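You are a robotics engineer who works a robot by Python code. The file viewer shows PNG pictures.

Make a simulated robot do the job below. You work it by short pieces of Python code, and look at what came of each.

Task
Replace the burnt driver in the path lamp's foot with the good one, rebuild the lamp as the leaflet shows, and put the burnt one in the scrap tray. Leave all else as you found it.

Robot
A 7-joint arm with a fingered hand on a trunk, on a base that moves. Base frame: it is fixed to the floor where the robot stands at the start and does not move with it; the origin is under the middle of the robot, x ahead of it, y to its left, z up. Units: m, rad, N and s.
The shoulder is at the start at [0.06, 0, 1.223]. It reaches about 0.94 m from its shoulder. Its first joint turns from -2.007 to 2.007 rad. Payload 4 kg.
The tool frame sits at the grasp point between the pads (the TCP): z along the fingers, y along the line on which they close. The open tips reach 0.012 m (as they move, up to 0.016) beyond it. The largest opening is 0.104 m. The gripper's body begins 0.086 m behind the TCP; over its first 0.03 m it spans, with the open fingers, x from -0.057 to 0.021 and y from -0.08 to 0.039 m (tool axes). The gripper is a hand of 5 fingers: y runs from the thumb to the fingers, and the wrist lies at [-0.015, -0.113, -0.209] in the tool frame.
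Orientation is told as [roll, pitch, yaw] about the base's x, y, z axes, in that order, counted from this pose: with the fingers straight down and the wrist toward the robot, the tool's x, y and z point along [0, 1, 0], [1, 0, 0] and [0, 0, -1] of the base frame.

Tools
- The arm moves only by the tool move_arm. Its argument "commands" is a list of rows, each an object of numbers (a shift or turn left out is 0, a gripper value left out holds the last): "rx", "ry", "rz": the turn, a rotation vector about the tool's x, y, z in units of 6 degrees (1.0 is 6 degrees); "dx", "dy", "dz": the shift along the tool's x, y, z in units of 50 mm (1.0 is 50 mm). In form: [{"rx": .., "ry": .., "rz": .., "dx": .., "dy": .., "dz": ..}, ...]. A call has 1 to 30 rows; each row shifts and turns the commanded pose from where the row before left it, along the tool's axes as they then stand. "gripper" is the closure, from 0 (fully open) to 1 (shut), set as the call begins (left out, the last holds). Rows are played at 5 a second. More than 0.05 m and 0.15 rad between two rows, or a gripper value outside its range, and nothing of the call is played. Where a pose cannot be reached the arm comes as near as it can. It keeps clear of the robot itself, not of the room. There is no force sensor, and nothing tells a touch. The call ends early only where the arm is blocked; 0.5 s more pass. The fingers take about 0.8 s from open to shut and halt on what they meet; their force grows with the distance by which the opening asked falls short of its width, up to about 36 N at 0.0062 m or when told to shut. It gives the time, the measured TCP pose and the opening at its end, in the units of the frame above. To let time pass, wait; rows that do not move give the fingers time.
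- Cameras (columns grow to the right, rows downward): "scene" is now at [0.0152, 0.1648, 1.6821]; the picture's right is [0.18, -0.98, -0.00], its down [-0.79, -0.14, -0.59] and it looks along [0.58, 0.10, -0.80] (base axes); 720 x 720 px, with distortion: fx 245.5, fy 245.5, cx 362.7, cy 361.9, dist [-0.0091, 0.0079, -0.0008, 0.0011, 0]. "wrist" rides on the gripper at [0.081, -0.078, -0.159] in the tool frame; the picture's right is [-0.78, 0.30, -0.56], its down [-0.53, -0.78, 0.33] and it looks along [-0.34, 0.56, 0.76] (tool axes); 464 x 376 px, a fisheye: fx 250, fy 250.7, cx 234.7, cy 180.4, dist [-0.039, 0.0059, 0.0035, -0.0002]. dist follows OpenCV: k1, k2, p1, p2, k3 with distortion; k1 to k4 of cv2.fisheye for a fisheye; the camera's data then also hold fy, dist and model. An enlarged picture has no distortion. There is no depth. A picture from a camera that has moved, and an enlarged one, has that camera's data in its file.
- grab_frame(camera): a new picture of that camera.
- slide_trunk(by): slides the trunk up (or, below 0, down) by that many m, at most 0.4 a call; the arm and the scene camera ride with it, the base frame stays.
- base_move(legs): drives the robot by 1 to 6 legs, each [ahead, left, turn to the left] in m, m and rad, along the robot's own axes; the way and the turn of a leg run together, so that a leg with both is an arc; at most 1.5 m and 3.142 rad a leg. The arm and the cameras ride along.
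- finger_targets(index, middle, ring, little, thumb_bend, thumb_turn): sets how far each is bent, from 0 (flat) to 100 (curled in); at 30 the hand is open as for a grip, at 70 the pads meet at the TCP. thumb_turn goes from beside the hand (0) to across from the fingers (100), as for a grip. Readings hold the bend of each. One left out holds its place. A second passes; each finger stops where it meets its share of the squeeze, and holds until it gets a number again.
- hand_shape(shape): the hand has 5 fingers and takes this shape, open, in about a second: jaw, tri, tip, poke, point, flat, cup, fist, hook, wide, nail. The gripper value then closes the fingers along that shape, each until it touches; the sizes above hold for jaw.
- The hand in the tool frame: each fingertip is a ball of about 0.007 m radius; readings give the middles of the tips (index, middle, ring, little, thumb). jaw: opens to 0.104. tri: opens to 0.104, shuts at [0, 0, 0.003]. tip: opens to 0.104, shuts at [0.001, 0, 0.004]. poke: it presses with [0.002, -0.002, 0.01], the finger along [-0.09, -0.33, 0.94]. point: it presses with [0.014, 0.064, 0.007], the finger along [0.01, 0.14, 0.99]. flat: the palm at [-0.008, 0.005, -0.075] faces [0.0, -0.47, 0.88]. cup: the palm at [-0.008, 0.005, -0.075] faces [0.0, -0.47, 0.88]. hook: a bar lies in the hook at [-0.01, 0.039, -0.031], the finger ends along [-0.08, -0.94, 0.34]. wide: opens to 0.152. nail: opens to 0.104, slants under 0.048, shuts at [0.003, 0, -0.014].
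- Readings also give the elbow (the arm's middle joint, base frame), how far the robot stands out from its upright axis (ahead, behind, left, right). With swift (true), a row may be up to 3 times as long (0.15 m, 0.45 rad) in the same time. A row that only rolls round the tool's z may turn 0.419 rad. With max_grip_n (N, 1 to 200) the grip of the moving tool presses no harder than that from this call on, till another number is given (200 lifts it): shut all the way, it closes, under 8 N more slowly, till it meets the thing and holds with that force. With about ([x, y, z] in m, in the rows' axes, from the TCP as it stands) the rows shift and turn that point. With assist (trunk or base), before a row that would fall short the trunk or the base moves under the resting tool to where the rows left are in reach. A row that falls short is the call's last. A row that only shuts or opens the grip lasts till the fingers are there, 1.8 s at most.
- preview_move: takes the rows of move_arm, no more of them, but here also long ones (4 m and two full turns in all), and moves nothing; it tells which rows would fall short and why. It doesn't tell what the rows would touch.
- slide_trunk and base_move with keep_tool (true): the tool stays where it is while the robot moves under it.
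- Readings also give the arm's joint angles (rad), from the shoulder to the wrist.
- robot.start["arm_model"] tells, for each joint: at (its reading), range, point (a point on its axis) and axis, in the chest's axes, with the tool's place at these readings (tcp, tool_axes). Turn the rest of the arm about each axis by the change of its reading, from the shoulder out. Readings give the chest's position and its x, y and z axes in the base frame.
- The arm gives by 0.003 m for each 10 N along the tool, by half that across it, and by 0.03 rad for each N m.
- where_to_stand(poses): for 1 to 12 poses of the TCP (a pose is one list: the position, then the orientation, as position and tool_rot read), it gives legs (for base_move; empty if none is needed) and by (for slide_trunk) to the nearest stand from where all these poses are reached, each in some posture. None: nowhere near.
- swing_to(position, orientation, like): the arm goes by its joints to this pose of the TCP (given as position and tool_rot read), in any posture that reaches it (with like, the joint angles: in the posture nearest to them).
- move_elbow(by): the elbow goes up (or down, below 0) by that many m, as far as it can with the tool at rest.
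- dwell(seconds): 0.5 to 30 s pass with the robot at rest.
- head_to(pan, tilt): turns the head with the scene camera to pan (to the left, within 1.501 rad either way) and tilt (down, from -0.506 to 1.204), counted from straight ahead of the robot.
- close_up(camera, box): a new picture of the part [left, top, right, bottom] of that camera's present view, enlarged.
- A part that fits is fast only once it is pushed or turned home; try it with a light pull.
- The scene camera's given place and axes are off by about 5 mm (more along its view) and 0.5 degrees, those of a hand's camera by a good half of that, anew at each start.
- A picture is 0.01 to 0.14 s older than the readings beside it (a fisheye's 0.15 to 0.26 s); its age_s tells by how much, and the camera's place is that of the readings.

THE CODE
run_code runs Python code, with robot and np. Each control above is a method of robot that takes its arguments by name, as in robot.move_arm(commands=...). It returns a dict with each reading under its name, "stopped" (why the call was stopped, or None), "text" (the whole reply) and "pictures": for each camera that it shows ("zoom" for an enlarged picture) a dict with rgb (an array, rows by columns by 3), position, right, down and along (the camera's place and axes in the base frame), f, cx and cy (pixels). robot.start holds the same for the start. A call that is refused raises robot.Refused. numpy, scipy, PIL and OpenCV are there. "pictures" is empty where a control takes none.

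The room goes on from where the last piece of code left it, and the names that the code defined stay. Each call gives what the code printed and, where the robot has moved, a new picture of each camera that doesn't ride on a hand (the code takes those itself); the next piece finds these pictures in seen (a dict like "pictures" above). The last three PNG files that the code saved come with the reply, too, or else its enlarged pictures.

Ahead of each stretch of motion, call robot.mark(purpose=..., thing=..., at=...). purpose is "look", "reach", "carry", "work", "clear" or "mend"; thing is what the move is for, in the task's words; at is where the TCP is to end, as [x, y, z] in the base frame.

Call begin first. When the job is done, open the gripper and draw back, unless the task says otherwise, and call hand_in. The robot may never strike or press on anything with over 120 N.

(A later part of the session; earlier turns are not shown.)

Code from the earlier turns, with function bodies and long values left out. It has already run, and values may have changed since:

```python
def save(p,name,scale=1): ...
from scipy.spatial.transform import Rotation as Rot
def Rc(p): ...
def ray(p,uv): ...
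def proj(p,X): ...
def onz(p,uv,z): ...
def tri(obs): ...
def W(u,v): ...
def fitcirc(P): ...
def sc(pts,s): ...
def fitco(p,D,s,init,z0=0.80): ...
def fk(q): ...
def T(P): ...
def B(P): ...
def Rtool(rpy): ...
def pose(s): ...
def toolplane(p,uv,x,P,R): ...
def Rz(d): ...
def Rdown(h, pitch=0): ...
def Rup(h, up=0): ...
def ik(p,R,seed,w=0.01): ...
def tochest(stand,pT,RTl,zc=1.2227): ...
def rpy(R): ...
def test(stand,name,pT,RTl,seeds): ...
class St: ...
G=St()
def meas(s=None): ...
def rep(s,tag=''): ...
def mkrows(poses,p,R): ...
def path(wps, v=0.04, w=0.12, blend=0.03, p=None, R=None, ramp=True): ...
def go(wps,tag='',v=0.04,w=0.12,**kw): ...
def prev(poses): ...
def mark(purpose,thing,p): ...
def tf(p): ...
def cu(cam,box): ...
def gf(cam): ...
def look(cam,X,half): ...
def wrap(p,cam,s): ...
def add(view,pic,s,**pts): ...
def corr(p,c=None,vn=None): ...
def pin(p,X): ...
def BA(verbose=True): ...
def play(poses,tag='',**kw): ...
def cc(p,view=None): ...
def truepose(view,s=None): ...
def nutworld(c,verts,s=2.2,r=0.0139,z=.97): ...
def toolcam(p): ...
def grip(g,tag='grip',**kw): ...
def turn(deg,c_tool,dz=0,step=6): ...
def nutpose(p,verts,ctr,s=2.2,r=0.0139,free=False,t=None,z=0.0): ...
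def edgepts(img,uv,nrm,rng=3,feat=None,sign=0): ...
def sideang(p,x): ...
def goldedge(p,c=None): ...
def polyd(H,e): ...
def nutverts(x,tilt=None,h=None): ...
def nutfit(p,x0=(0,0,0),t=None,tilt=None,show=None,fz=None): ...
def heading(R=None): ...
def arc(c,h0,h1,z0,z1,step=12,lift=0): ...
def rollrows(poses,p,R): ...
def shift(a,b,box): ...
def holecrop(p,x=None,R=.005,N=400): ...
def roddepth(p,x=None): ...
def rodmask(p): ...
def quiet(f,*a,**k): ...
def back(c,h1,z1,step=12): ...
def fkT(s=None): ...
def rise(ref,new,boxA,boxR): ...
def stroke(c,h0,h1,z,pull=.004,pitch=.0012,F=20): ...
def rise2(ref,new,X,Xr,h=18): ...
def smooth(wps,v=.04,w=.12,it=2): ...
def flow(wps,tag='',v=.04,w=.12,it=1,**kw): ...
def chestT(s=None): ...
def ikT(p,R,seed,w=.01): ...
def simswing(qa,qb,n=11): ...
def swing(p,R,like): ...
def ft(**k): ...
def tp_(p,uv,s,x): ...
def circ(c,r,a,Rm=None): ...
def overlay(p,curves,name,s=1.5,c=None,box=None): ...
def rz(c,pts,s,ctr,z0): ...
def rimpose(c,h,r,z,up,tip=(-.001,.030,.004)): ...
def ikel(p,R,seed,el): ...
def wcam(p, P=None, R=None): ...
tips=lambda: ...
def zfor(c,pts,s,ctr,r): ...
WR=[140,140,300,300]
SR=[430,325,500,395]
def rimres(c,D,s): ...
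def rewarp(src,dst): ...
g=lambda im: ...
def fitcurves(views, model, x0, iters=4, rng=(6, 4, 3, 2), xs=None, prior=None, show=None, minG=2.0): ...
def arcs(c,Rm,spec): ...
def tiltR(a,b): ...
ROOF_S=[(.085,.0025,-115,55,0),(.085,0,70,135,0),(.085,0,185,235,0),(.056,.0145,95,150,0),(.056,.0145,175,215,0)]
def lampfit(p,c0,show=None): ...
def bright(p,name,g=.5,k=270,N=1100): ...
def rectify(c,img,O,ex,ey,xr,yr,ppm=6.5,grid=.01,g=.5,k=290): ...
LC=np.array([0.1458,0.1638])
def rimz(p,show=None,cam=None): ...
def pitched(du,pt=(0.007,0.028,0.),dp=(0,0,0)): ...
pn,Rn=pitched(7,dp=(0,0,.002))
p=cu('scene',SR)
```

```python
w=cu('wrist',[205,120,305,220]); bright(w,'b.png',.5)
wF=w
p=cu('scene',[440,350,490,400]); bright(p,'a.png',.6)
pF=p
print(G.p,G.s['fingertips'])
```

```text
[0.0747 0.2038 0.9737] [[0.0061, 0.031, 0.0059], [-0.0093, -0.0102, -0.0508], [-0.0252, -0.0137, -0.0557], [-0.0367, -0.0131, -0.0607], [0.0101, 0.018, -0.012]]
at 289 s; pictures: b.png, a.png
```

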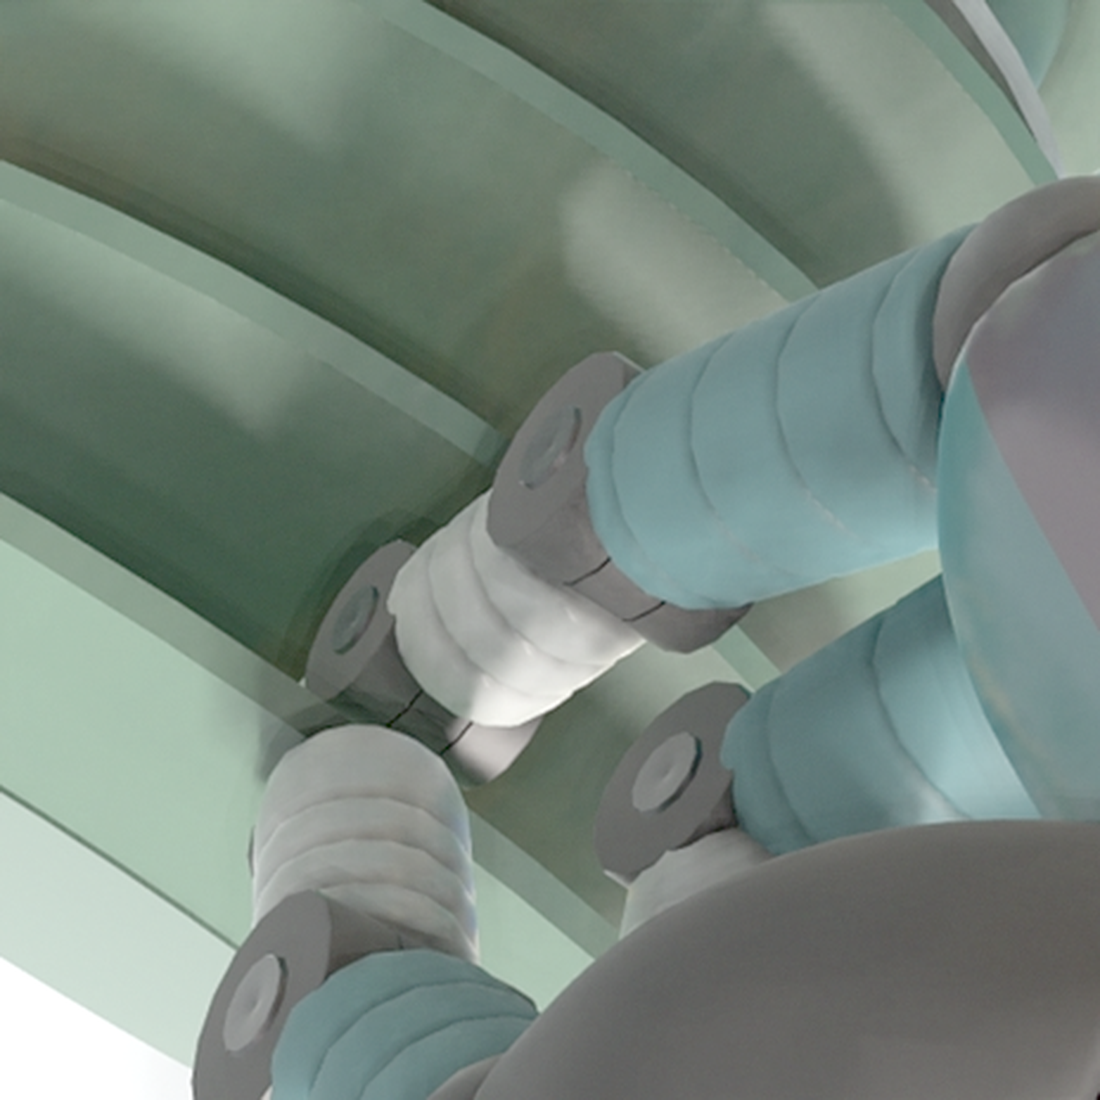

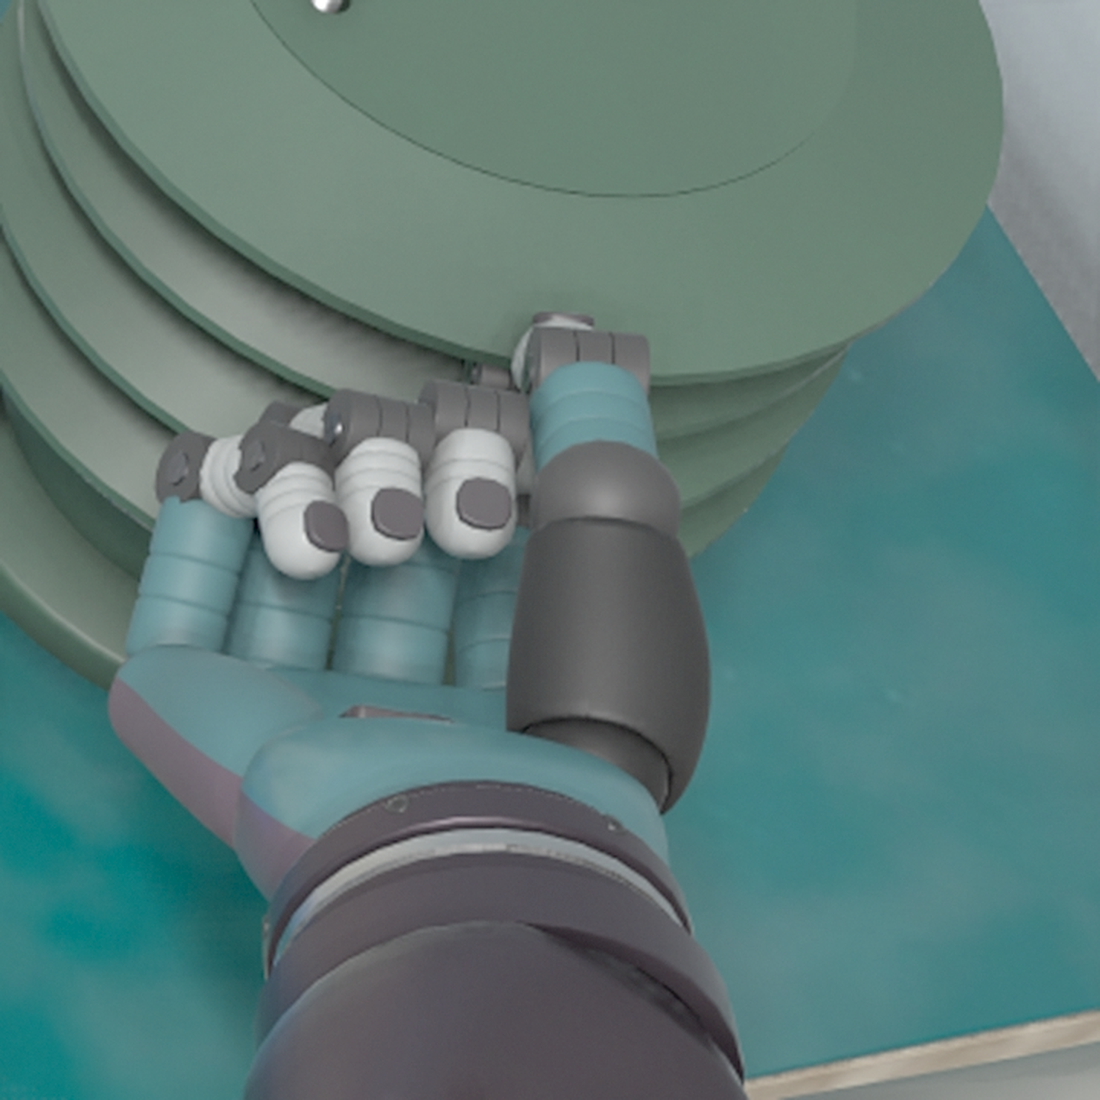

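```python
c=toolcam(wF);N=wF['rgb'].shape[0];k=N/1100
def onx(c,uv,x):
    d=ray(c,(np.array(uv,float)+.5)*k-.5);t=(x-c['position'][0])/d[0];return c['position']+t*d
for nm,uv,x in [('DIP',(355,620),.0145),('PIP',(550,447),.0155),('mPIP',(667,772),-.002),('DIP top',(400,541),.0145),('DIP bot',(318,703),.0145),('PIPtop',(605,353),.0155),('PIPbot',(497,545),.0155)]:
    print(nm,[np.round(onx(c,uv,x+d),4) for d in(-.001,0,.001)])
print(c['position'])
# the roof's rim in the tool frame
xr,_=lampfit(cu('scene',SR),LC)
print(ROOF_S)
P,R=fkT() if True else None
cen=np.r_[xr[:2]+[.003,-.0026],xr[2]-.0033];Rr=tiltR(xr[3],xr[4])
a=np.radians(np.arange(120,200,5))
for zz in(.001,):
    Q=(np.c_[.085*np.cos(a),.085*np.sin(a),0*a+zz]@Rr.T+cen-P)@R
    print(np.round(Q,4))
overlay(wF,[Q],'b.png',s=2,c=c)
```

```text
DIP [array([ 0.0135,  0.038 , -0.0074]), array([ 0.0145,  0.0363, -0.0097]), array([ 0.0155,  0.0346, -0.0119])]
PIP [array([ 0.0145,  0.0428, -0.031 ]), array([ 0.0155,  0.041 , -0.0329]), array([ 0.0165,  0.0392, -0.0349])]
mPIP [array([-0.003 ,  0.0255, -0.0302]), array([-0.002 ,  0.0242, -0.0317]), array([-0.001 ,  0.023 , -0.0332])]
DIP top [array([ 0.0135,  0.0448, -0.0101]), array([ 0.0145,  0.043 , -0.0124]), array([ 0.0155,  0.0412, -0.0146])]
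DIP bot [array([ 0.0135,  0.0302, -0.0065]), array([ 0.0145,  0.0286, -0.0087]), array([ 0.0155,  0.027 , -0.011 ])]
PIPtop [array([ 0.0145,  0.0503, -0.0344]), array([ 0.0155,  0.0483, -0.0363]), array([ 0.0165,  0.0464, -0.0382])]
PIPbot [array([ 0.0145,  0.0349, -0.0282]), array([ 0.0155,  0.0332, -0.0302]), array([ 0.0165,  0.0315, -0.0321])]
[ 0.0813 -0.0784 -0.1601]
fit n 181 med 0.37
fit n 85 med 0.43
roof [0.1435 0.1662 0.9459] [3.0833 0.3853] louvres [0.1461 0.1634]
[(0.085, 0.0025, -115, 55, 0), (0.085, 0, 70, 135, 0), (0.085, 0, 185, 235, 0), (0.056, 0.0145, 95, 150, 0), (0.056, 0.0145, 175, 215, 0)]
[[-0.0431  0.0281  0.0049]
 [-0.0369  0.027   0.0011]
 [-0.0303  0.0261 -0.0022]
 [-0.0234  0.0254 -0.005 ]
 [-0.0164  0.0249 -0.0072]
 [-0.0091  0.0247 -0.0088]
 [-0.0018  0.0247 -0.0098]
 [ 0.0056  0.0249 -0.0102]
 [ 0.013   0.0253 -0.01  ]
 [ 0.0203  0.026  -0.0093]
 [ 0.0276  0.0269 -0.0079]
 [ 0.0346  0.028  -0.0059]
 [ 0.0415  0.0293 -0.0033]
 [ 0.048   0.0308 -0.0002]
 [ 0.0543  0.0325  0.0034]
 [ 0.0602  0.0343  0.0075]]
at 289 s; pictures: b.png
```

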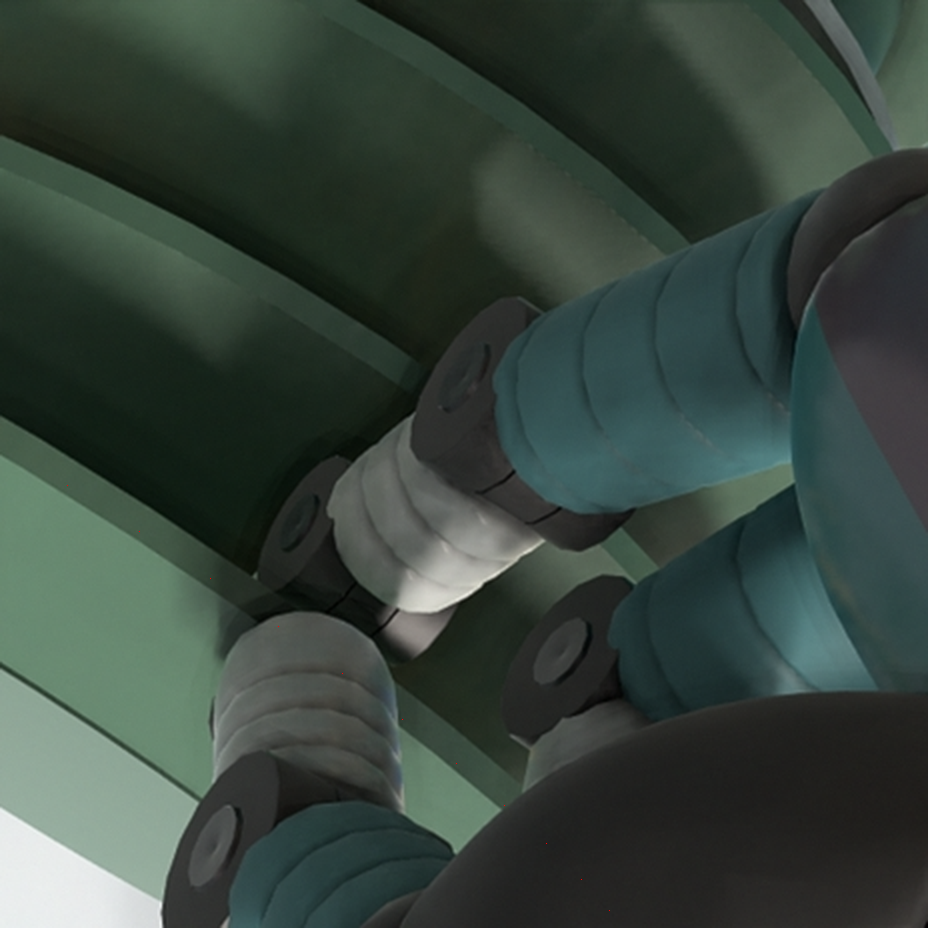

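```python
LC=np.array([.146,.1635])
MID=np.array([-.011,.037,.004])
def scpose(c,hr,r,z,u,M=MID):
    R=Rup(hr-5.9,u);P=np.r_[c[0]-r*np.cos(np.radians(hr)),c[1]-r*np.sin(np.radians(hr)),z];return P-R@M,R
def rz(P,c=None):
    c=LC if c is None else c;P=np.atleast_2d(P);return np.round(np.c_[np.hypot(P[:,0]-c[0],P[:,1]-c[1]),P[:,2]],4)
HR=-28
p0,R0_=G.p.copy(),G.R.copy()
itip=np.array([.006,.031,.006])
print('index now',rz(p0+R0_@itip))
# first straight out along the slot, then across to the entry pose
Ra=Rup(-26,13);d=np.r_[np.cos(np.radians(-25)),np.sin(np.radians(-25)),0]
Pa=np.r_[LC,0]-.096*d+[0,0,.9285];pa=Pa-Ra@itip
pe,Re=scpose(LC,HR,.098,.9225,10)
print('mid',rz(pa+Ra@itip),'entry',rz(pe+Re@itip),pe)
poses=path([(pa,Ra),(pe,Re)],.008,.05)
for P,R in poses: print(rz(P+R@itip),rz(P+R@np.array([.006,.036,-.0097])))
prev(poses)
```

```text
index now [[0.0657 0.9465]]
mid [[0.096  0.9285]] entry [[0.1003 0.9288]] [0.0447 0.2062 0.9582]
[[0.0695 0.9442]] [[0.0827 0.9344]]
[[0.077  0.9397]] [[0.0906 0.9303]]
[[0.0846 0.9352]] [[0.0984 0.9262]]
[[0.0922 0.9307]] [[0.1062 0.9221]]
[[0.0966 0.9285]] [[0.1108 0.9203]]
[[0.0979 0.9286]] [[0.1122 0.9206]]
[[0.0995 0.9287]] [[0.1136 0.9209]]
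[[0.1003 0.9288]] [[0.1144 0.9211]]
every row is in reach
fingertips at the last pose, as now bent (base frame): [[0.67, -0.071, 0.929], [0.605, -0.066, 0.96], [0.597, -0.052, 0.963], [0.59, -0.042, 0.961], [0.651, -0.078, 0.939]]
at 289 s; pictures: scene
```

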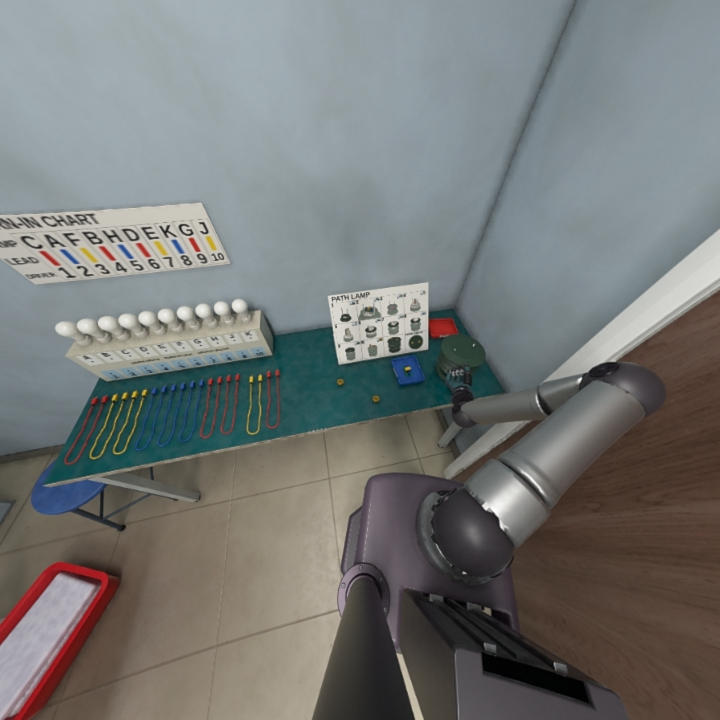

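```python
mark('mend','roof',pe)
ft(thumb_bend=45,thumb_turn=100)
play(poses,'out')
ft(index=46,ring=46,middle=78)
p=cu('scene',SR);lampfit(p,LC);save(p,'a.png',1)
w=cu('wrist',[185,110,315,240]); bright(w,'b.png',.5);wF=w
print(G.s['bend'],G.s['fingertips'],rz(tips()))
```

```text
[50.0, 96.0, 96.0, 96.0, 45.0, 100.0] [[0.0061, 0.031, 0.0059], [-0.0093, -0.0102, -0.0508], [-0.0244, -0.0144, -0.0564], [-0.0344, -0.0135, -0.0609], [-0.0128, -0.0401, 0.0012]] 0.0593 None
out t 291.6 stop None pos [0.0435 0.2057 0.9581] err mm [-1.2 -0.5 -0.1] rot [ 0.17 -0.06  0.12] open 0.0574 q [ 0.74  1.24  0.54  2.09 -0.05 -1.13  2.56] elb [-0.24  0.21  1.34]
[47.0, 82.0, 71.0, 96.0, 44.0, 100.0] [[0.0058, 0.0378, 0.0042], [-0.008, -0.0102, -0.0214], [-0.0263, 0.016, -0.0125], [-0.0344, -0.0135, -0.0609], [-0.0118, -0.0389, 0.0017]] 0.0639 None
fit n 178 med 0.31
fit n 85 med 0.55
roof [0.1426 0.1663 0.9431] [-0.2839 -0.5057] louvres [0.1458 0.1634]
[47.0, 82.0, 71.0, 96.0, 44.0, 100.0] [[0.0058, 0.0378, 0.0042], [-0.008, -0.0102, -0.0214], [-0.0263, 0.016, -0.0125], [-0.0344, -0.0135, -0.0609], [-0.0118, -0.0389, 0.0017]] [[0.1008 0.9217]
 [0.1313 0.9646]
 [0.1175 0.9403]
 [0.1707 0.961 ]
 [0.1133 0.9968]]
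at 293 s; pictures: scene, a.png, b.png
```

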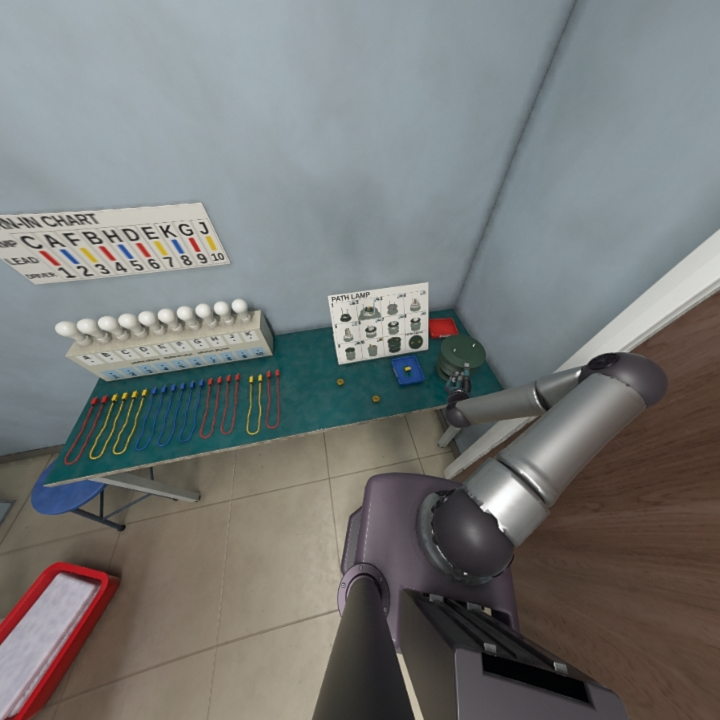

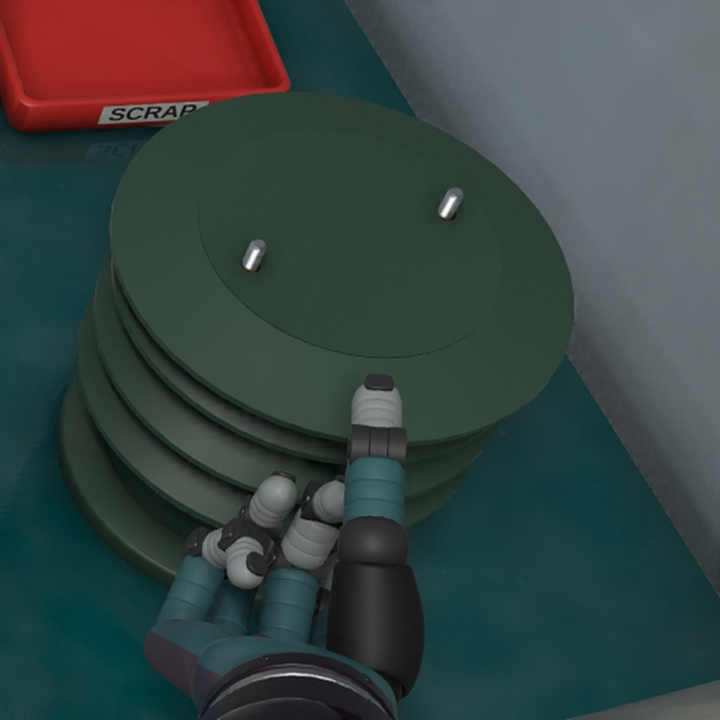

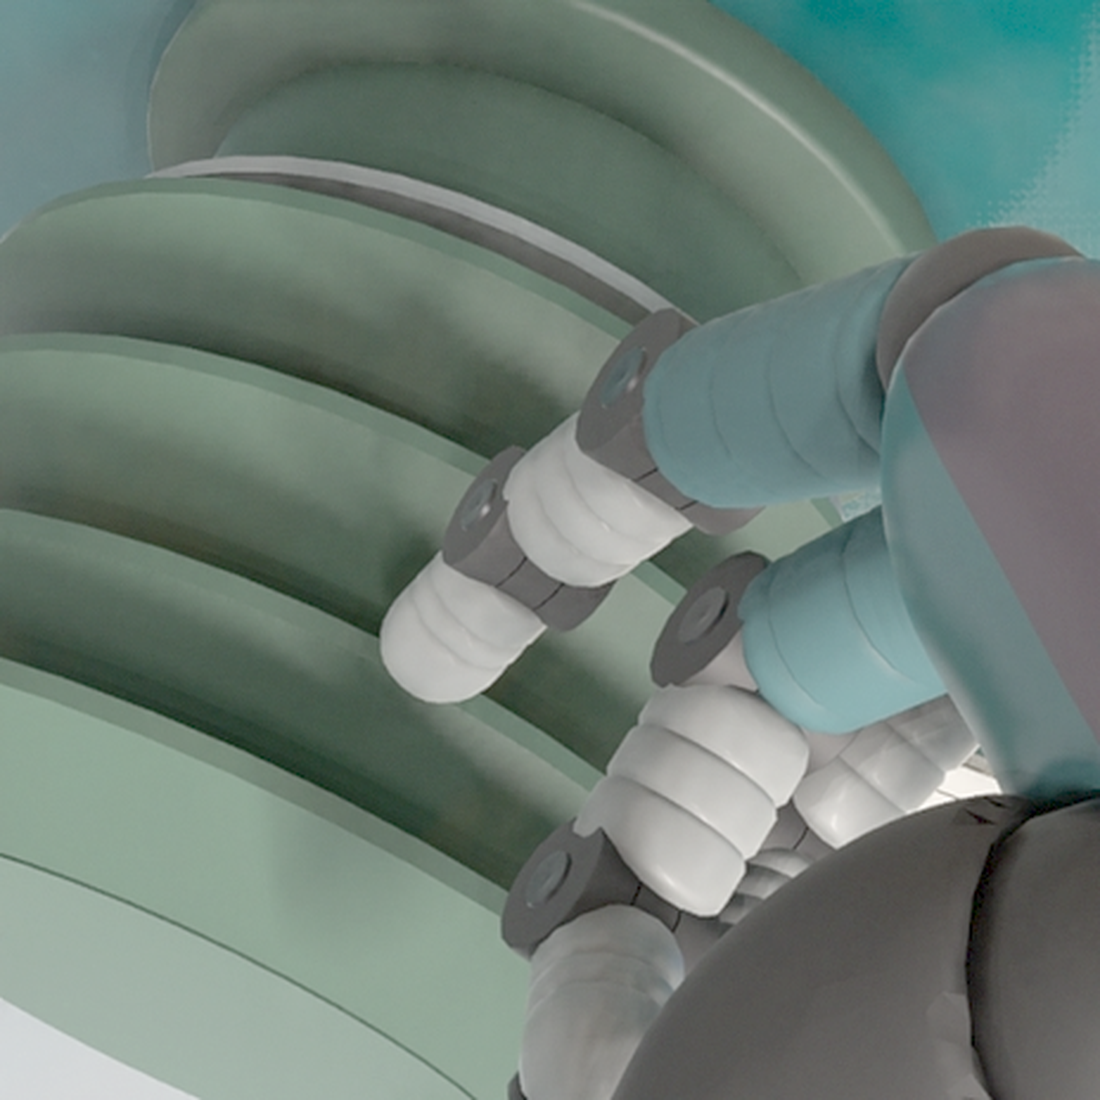

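```python
s=robot.dwell(seconds=1.2);G.s=s
print(G.s['bend'],G.s['fingertips'],rz(tips()))
p=cu('scene',[440,350,490,400]);bright(p,'a.png',.6)
w=cu('wrist',[205,120,315,230]); bright(w,'b.png',.5);wF=w
```

```text
[47.0, 78.0, 46.0, 96.0, 50.0, 100.0] [[0.0058, 0.0378, 0.0042], [-0.0093, -0.0073, -0.0122], [-0.0269, 0.0391, -0.0006], [-0.0344, -0.0135, -0.0609], [-0.0118, -0.0389, 0.0017]] [[0.1008 0.9217]
 [0.1217 0.9633]
 [0.1018 0.9196]
 [0.1707 0.961 ]
 [0.1133 0.9968]]
at 294 s; pictures: scene, a.png, b.png
```

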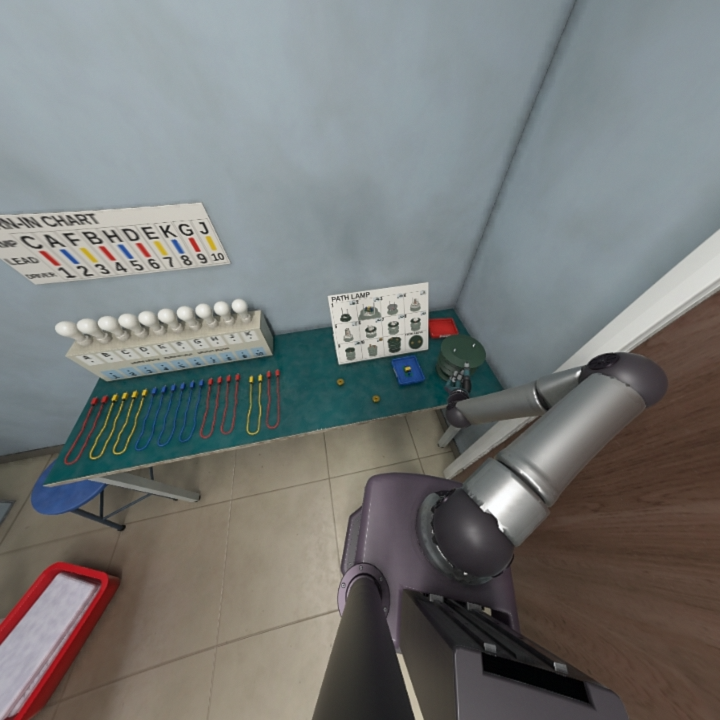

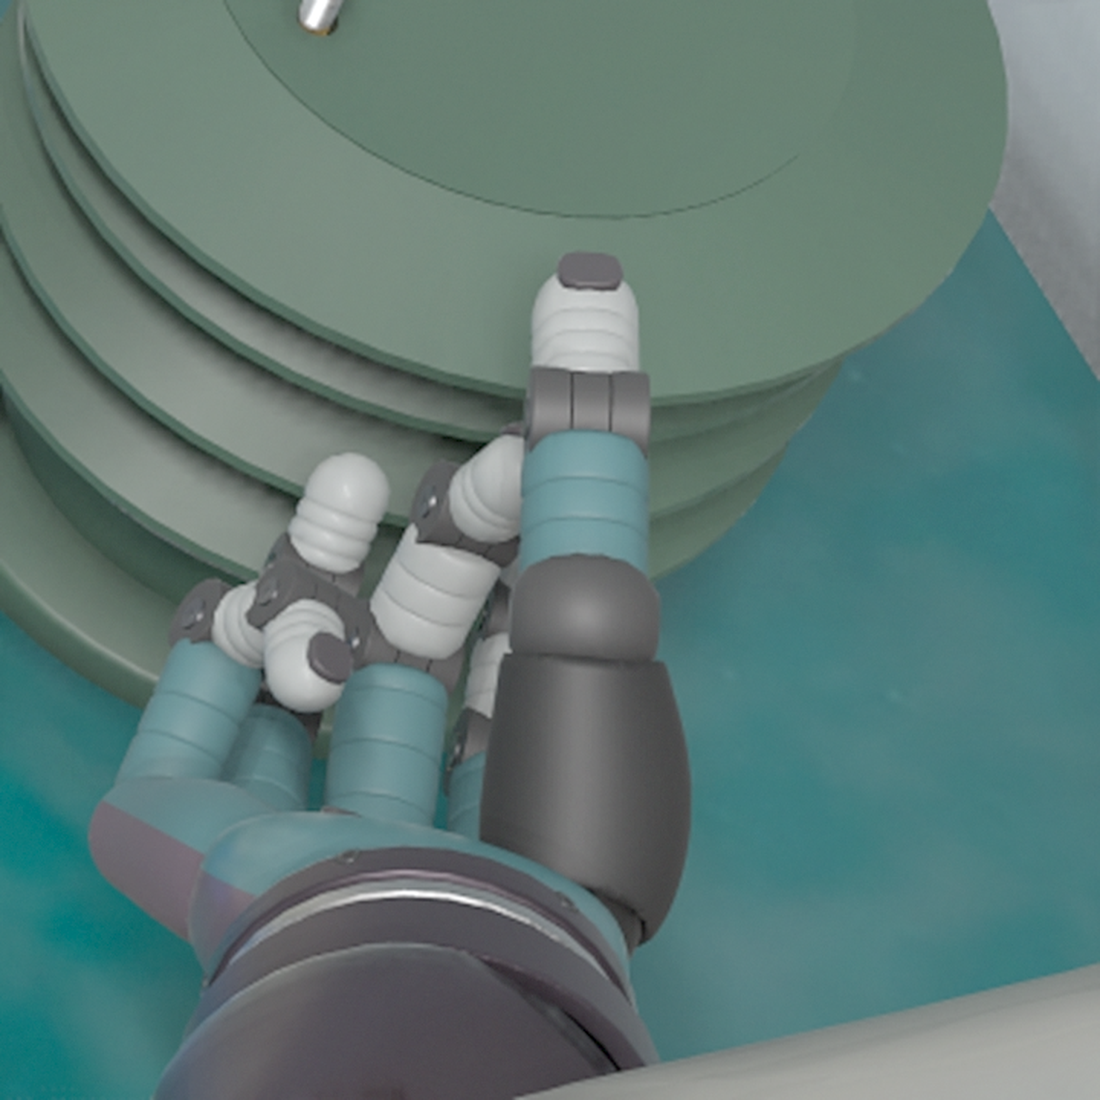

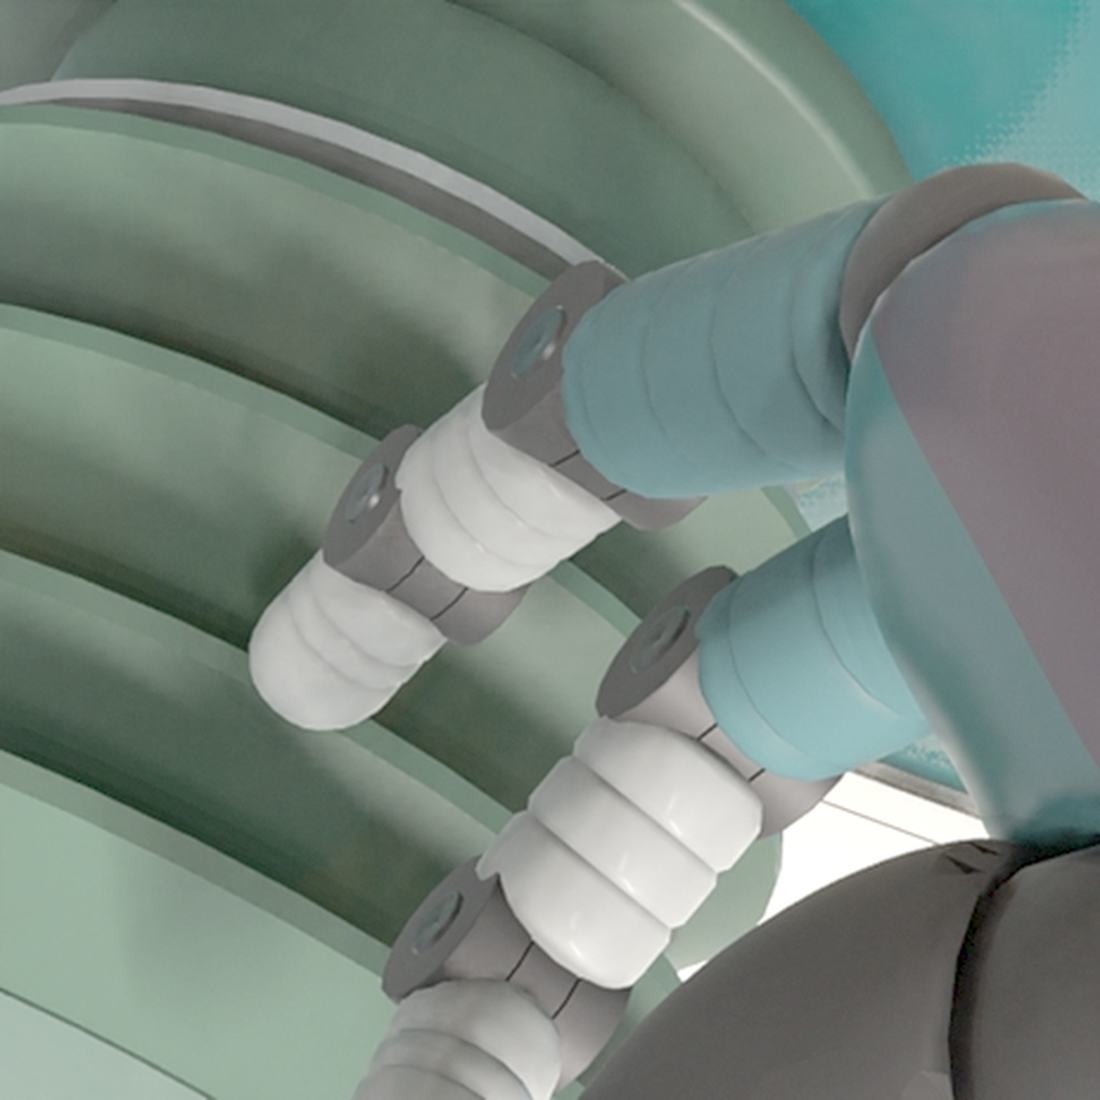

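```python
c=toolcam(wF)
for nm,uv,x in [('iDIP',(365,493),.0145),('iPIP',(540,342),.0155),('itip',(327,652),.006),('mPIP',(660,637),-.002),('mDIP',(435,922),-.002)]:
    print(nm,[np.round(onx(c,uv,x+d),4) for d in(-.001,0,.001)])
cs=corr(p);P,R=fkT()
d=ray(cs,(np.array([343,492.])+.5)*720/1100-.5);o=(cs['position']-P)@R;d=d@R
print('ring tip along the scene ray',[np.round(o+d*(y-o[1])/d[1],4) for y in(.037,.039,.041)])
MID=np.array([-.0105,.0382,.002])
for r,z in[(.098,.9215),(.08,.9315),(.0638,.9405)]:
    P,R=scpose(LC,HR-1.5,r,z,10,MID)
    cen=(np.r_[LC,.941]-P)@R;u=(np.r_[np.cos(np.radians(HR-1.5)),np.sin(np.radians(HR-1.5)),0])@R
    print(r,'tips',rz(np.array(G.s['fingertips'])[[0,2]]@R.T+P).tolist(),'rim corner in tool',np.round(cen-.085*u,4))
```

```text
iDIP [array([ 0.0135,  0.0443, -0.011 ]), array([ 0.0145,  0.0425, -0.0132]), array([ 0.0155,  0.0407, -0.0154])]
iPIP [array([ 0.0145,  0.048 , -0.0345]), array([ 0.0155,  0.0461, -0.0364]), array([ 0.0165,  0.0442, -0.0383])]
itip [array([0.005 , 0.0383, 0.0033]), array([0.006 , 0.0367, 0.0012]), array([ 0.007 ,  0.0352, -0.001 ])]
mPIP [array([-0.003 ,  0.0295, -0.0357]), array([-0.002 ,  0.0282, -0.0372]), array([-0.001 ,  0.0269, -0.0386])]
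mDIP [array([-0.003 ,  0.0089, -0.0158]), array([-0.002 ,  0.0079, -0.0175]), array([-0.001 ,  0.0069, -0.0192])]
ring tip along the scene ray [array([-0.0275,  0.037 ,  0.0006]), array([-0.0272,  0.039 ,  0.0017]), array([-0.0268,  0.041 ,  0.0028])]
0.098 tips [[0.099, 0.9223], [0.1001, 0.9202]] rim corner in tool [-0.0118  0.0212  0.0181]
0.08 tips [[0.0813, 0.9323], [0.0824, 0.9302]] rim corner in tool [-0.01    0.028  -0.0012]
0.0638 tips [[0.0655, 0.9413], [0.0666, 0.9392]] rim corner in tool [-0.0083  0.034  -0.0187]
at 294 s; pictures: none, as the robot has not moved
```

```python
HR=-29.5
pin,Rin=scpose(LC,HR,.0638,.9412,10,MID)
p1,_=scpose(LC,HR,.085,.9288,10,MID)
p2,_=scpose(LC,HR,.071,.9372,10,MID)
mark('reach','roof',pin)
go([(p1,Rin),(p2,Rin)],'in',v=.006)
print(G.s['bend'],G.s['fingertips'])
p=cu('scene',SR);lampfit(p,LC);save(p,'a.png',1)
w=cu('wrist',[195,120,315,240]); bright(w,'b.png',.5)
```

```text
in t 296.0 stop None pos [0.0709 0.1962 0.9754] err mm [-0.2  1.3  0.9] rot [-0.16  0.1  -0.12] open 0.0635 q [ 0.71  1.2   0.59  2.03  0.06 -1.07  2.52] elb [-0.24  0.22  1.35]
[46.0, 78.0, 46.0, 96.0, 50.0, 100.0] [[0.0058, 0.0378, 0.0042], [-0.0093, -0.0073, -0.0122], [-0.0269, 0.0391, -0.0006], [-0.0344, -0.0135, -0.0609], [-0.0118, -0.0389, 0.0017]]
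fit n 179 med 0.28
fit n 80 med 0.53
roof [0.1428 0.1663 0.9433] [-0.4594  1.4731] louvres [0.146  0.1634]
at 296 s; pictures: scene, a.png, b.png
```

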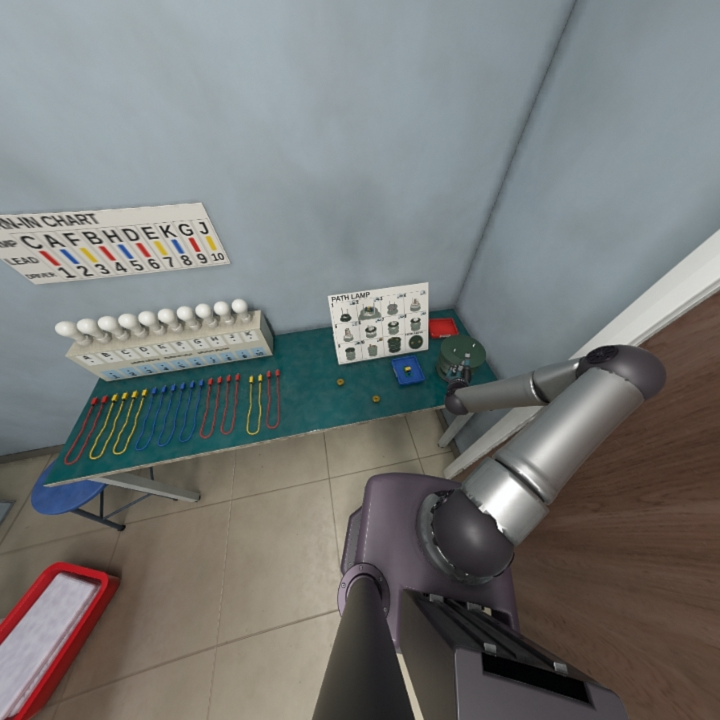

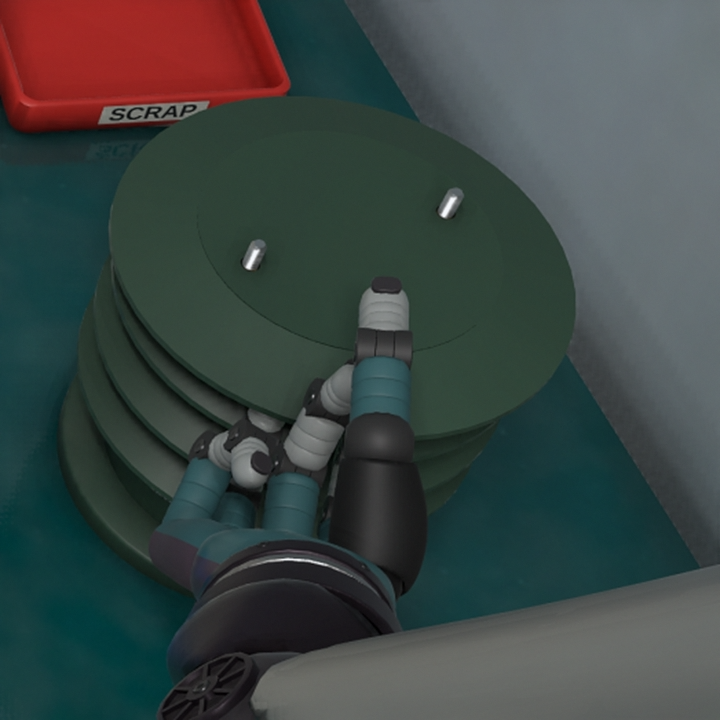

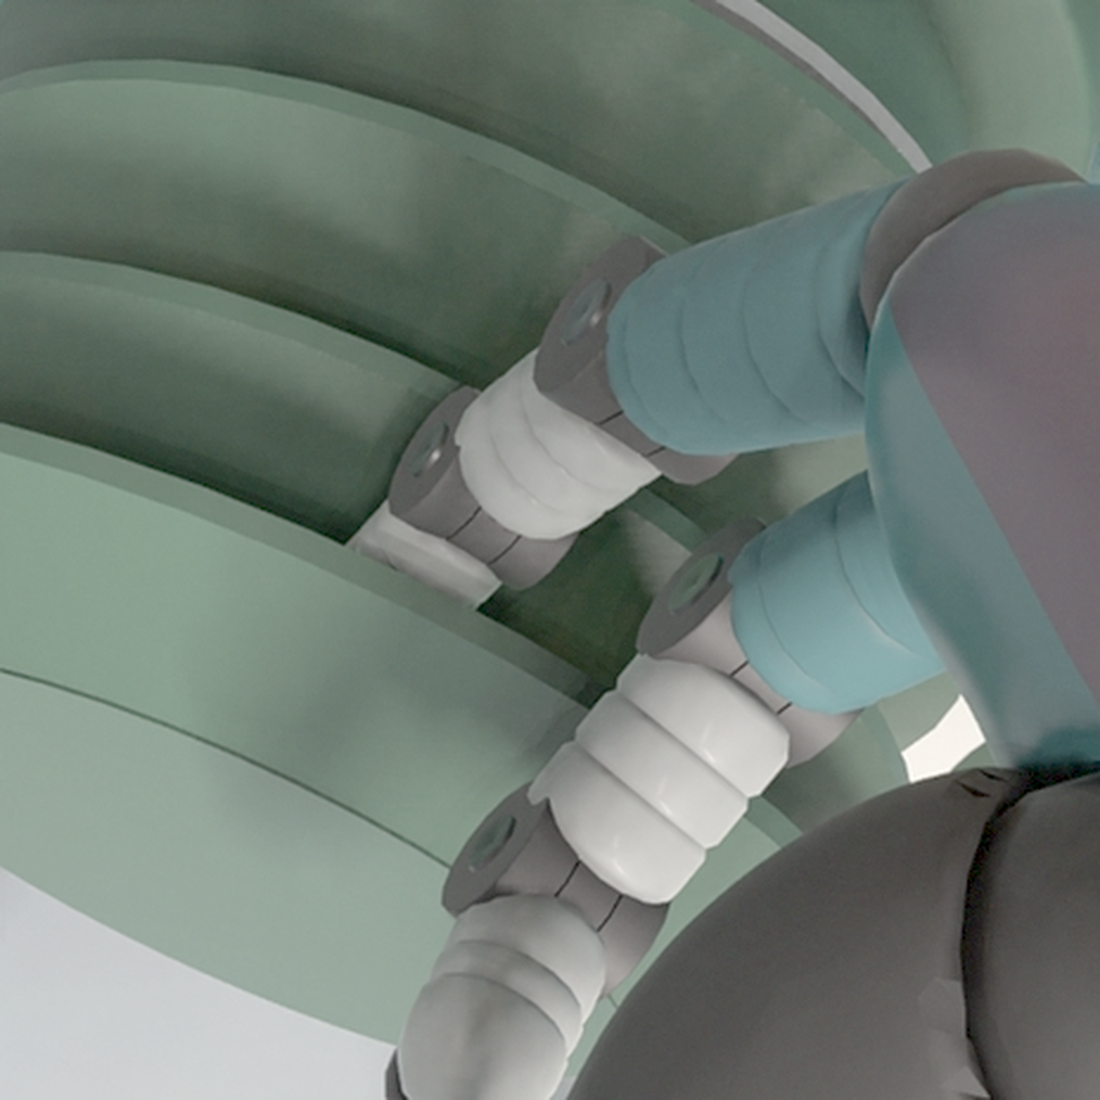

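```python
go([(pin,Rin)],'in',v=.005)
lampfit(cu('scene',SR),LC)
ft(middle=69)
p=cu('scene',SR);lampfit(p,LC);save(p,'a.png',1)
w=cu('wrist',[195,120,315,240]); bright(w,'b.png',.5)
```

```text
in t 296.8 stop None pos [0.0781 0.1922 0.9777] err mm [ 0.7  0.9 -0.8] rot [-0.17  0.11 -0.  ] open 0.0635 q [ 0.71  1.19  0.59  2.01  0.08 -1.05  2.52] elb [-0.24  0.22  1.35]
fit n 181 med 0.27
fit n 78 med 0.53
roof [0.143  0.1662 0.9434] [-0.5806  2.7017] louvres [0.1461 0.1633]
[46.0, 70.0, 46.0, 96.0, 49.0, 100.0] [[0.0049, 0.0377, 0.005], [-0.0135, 0.0062, 0.0058], [-0.0284, 0.0393, 0.0001], [-0.0344, -0.0135, -0.0609], [-0.0118, -0.0389, 0.0017]] 0.0638 None
fit n 171 med 0.24
fit n 85 med 0.65
roof [0.1438 0.1659 0.9471] [-4.8703 -2.1877] louvres [0.1463 0.163 ]
at 298 s; pictures: scene, a.png, b.png
```

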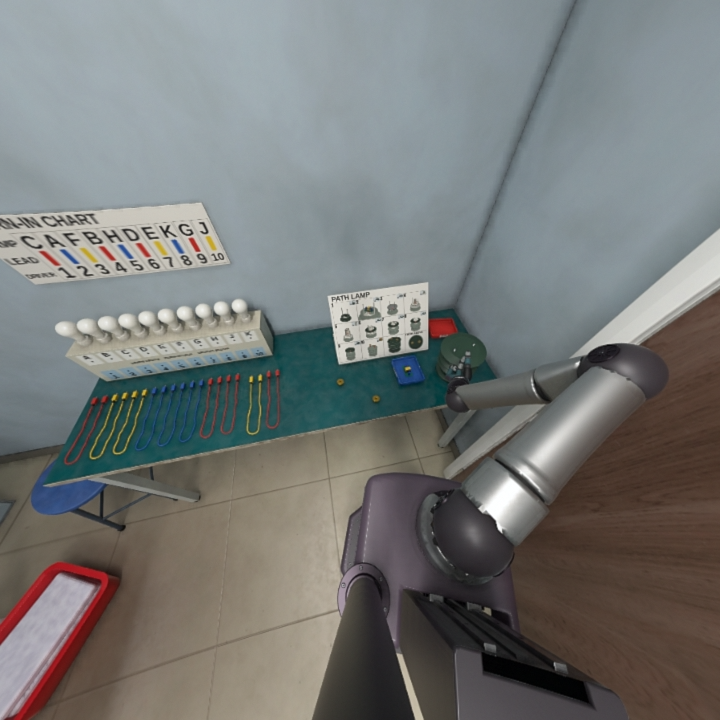

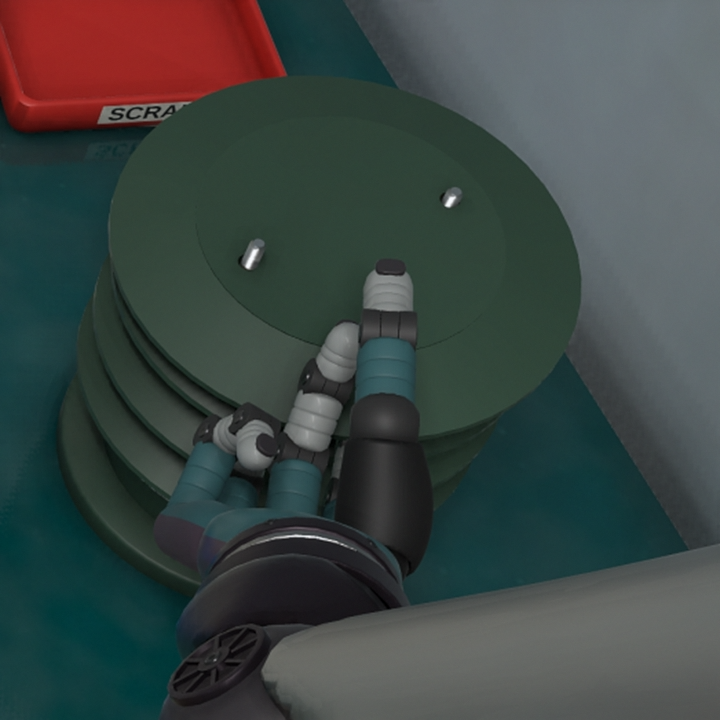

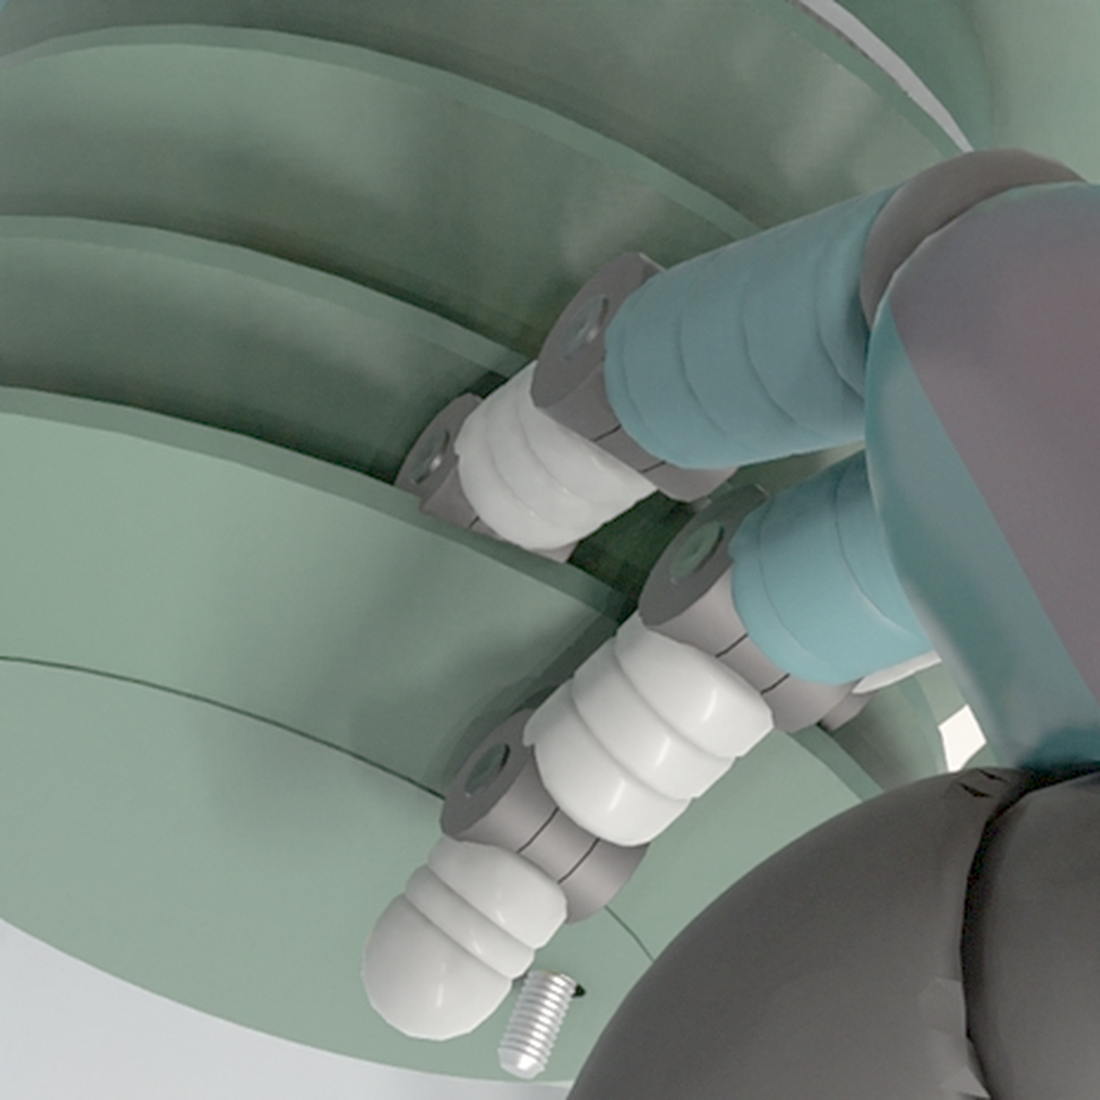

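```python
BIAS=np.array([-.0032,.0028,.0031]);TB=np.radians([-.27,-.5])
def roofnow(p=None):
    p=p or cu('scene',SR);x,y=lampfit(p,LC);cen=x[:3]-BIAS;t=x[3:]-TB
    print('  centre',np.round(cen,4),'rise mm',round((cen[2]-.940)*1e3,1),'tilt',np.round(np.degrees(t),2));return cen,t,p
def about(cen,rv,dp):
    D=Rot.from_rotvec(rv).as_matrix();return cen+D@(G.p-cen)+np.array(dp),D@G.R
cen,t,_=roofnow()
pn,Rn=about(cen+[0,0,.005],-np.r_[t,0],np.r_[LC-cen[:2],.003])
print(pn-G.p)
mark('carry','roof',pn+[0,0,.04])
go([(pn,Rn)],'level',v=.004,w=.03)
print(G.s['bend'],G.s['fingertips'][:3])
cen,t,p=roofnow();save(p,'a.png',1)
w=cu('wrist',[150,100,320,270]); bright(w,'b.png',.5)
```

```text
fit n 170 med 0.24
fit n 85 med 0.64
roof [0.1439 0.1659 0.9471] [-4.8732 -2.1938] louvres [0.1464 0.163 ]
  centre [0.1471 0.1631 0.944 ] rise mm 4.0 tilt [-4.6  -1.69]
[-0.0001 -0.0021  0.0072]
level t 299.7 stop None pos [0.0762 0.1904 0.9842] err mm [-1.   1.1 -1.5] rot [-0.    0.51 -0.05] open 0.0621 q [ 0.74  1.12  0.62  2.03  0.14 -0.92  2.52] elb [-0.25  0.22  1.37]
[47.0, 71.0, 45.0, 96.0, 49.0, 100.0] [[0.0064, 0.0359, 0.0045], [-0.0114, 0.0051, 0.0018], [-0.0239, 0.04, -0.0001]]
fit n 84 med 0.65
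fit n 86 med 0.63
roof [0.1388 0.1743 0.9526] [3.7172 0.1043] louvres [0.1468 0.163 ]
  centre [0.142  0.1715 0.9495] rise mm 9.5 tilt [3.99 0.6 ]
at 300 s; pictures: scene, a.png, b.png
```

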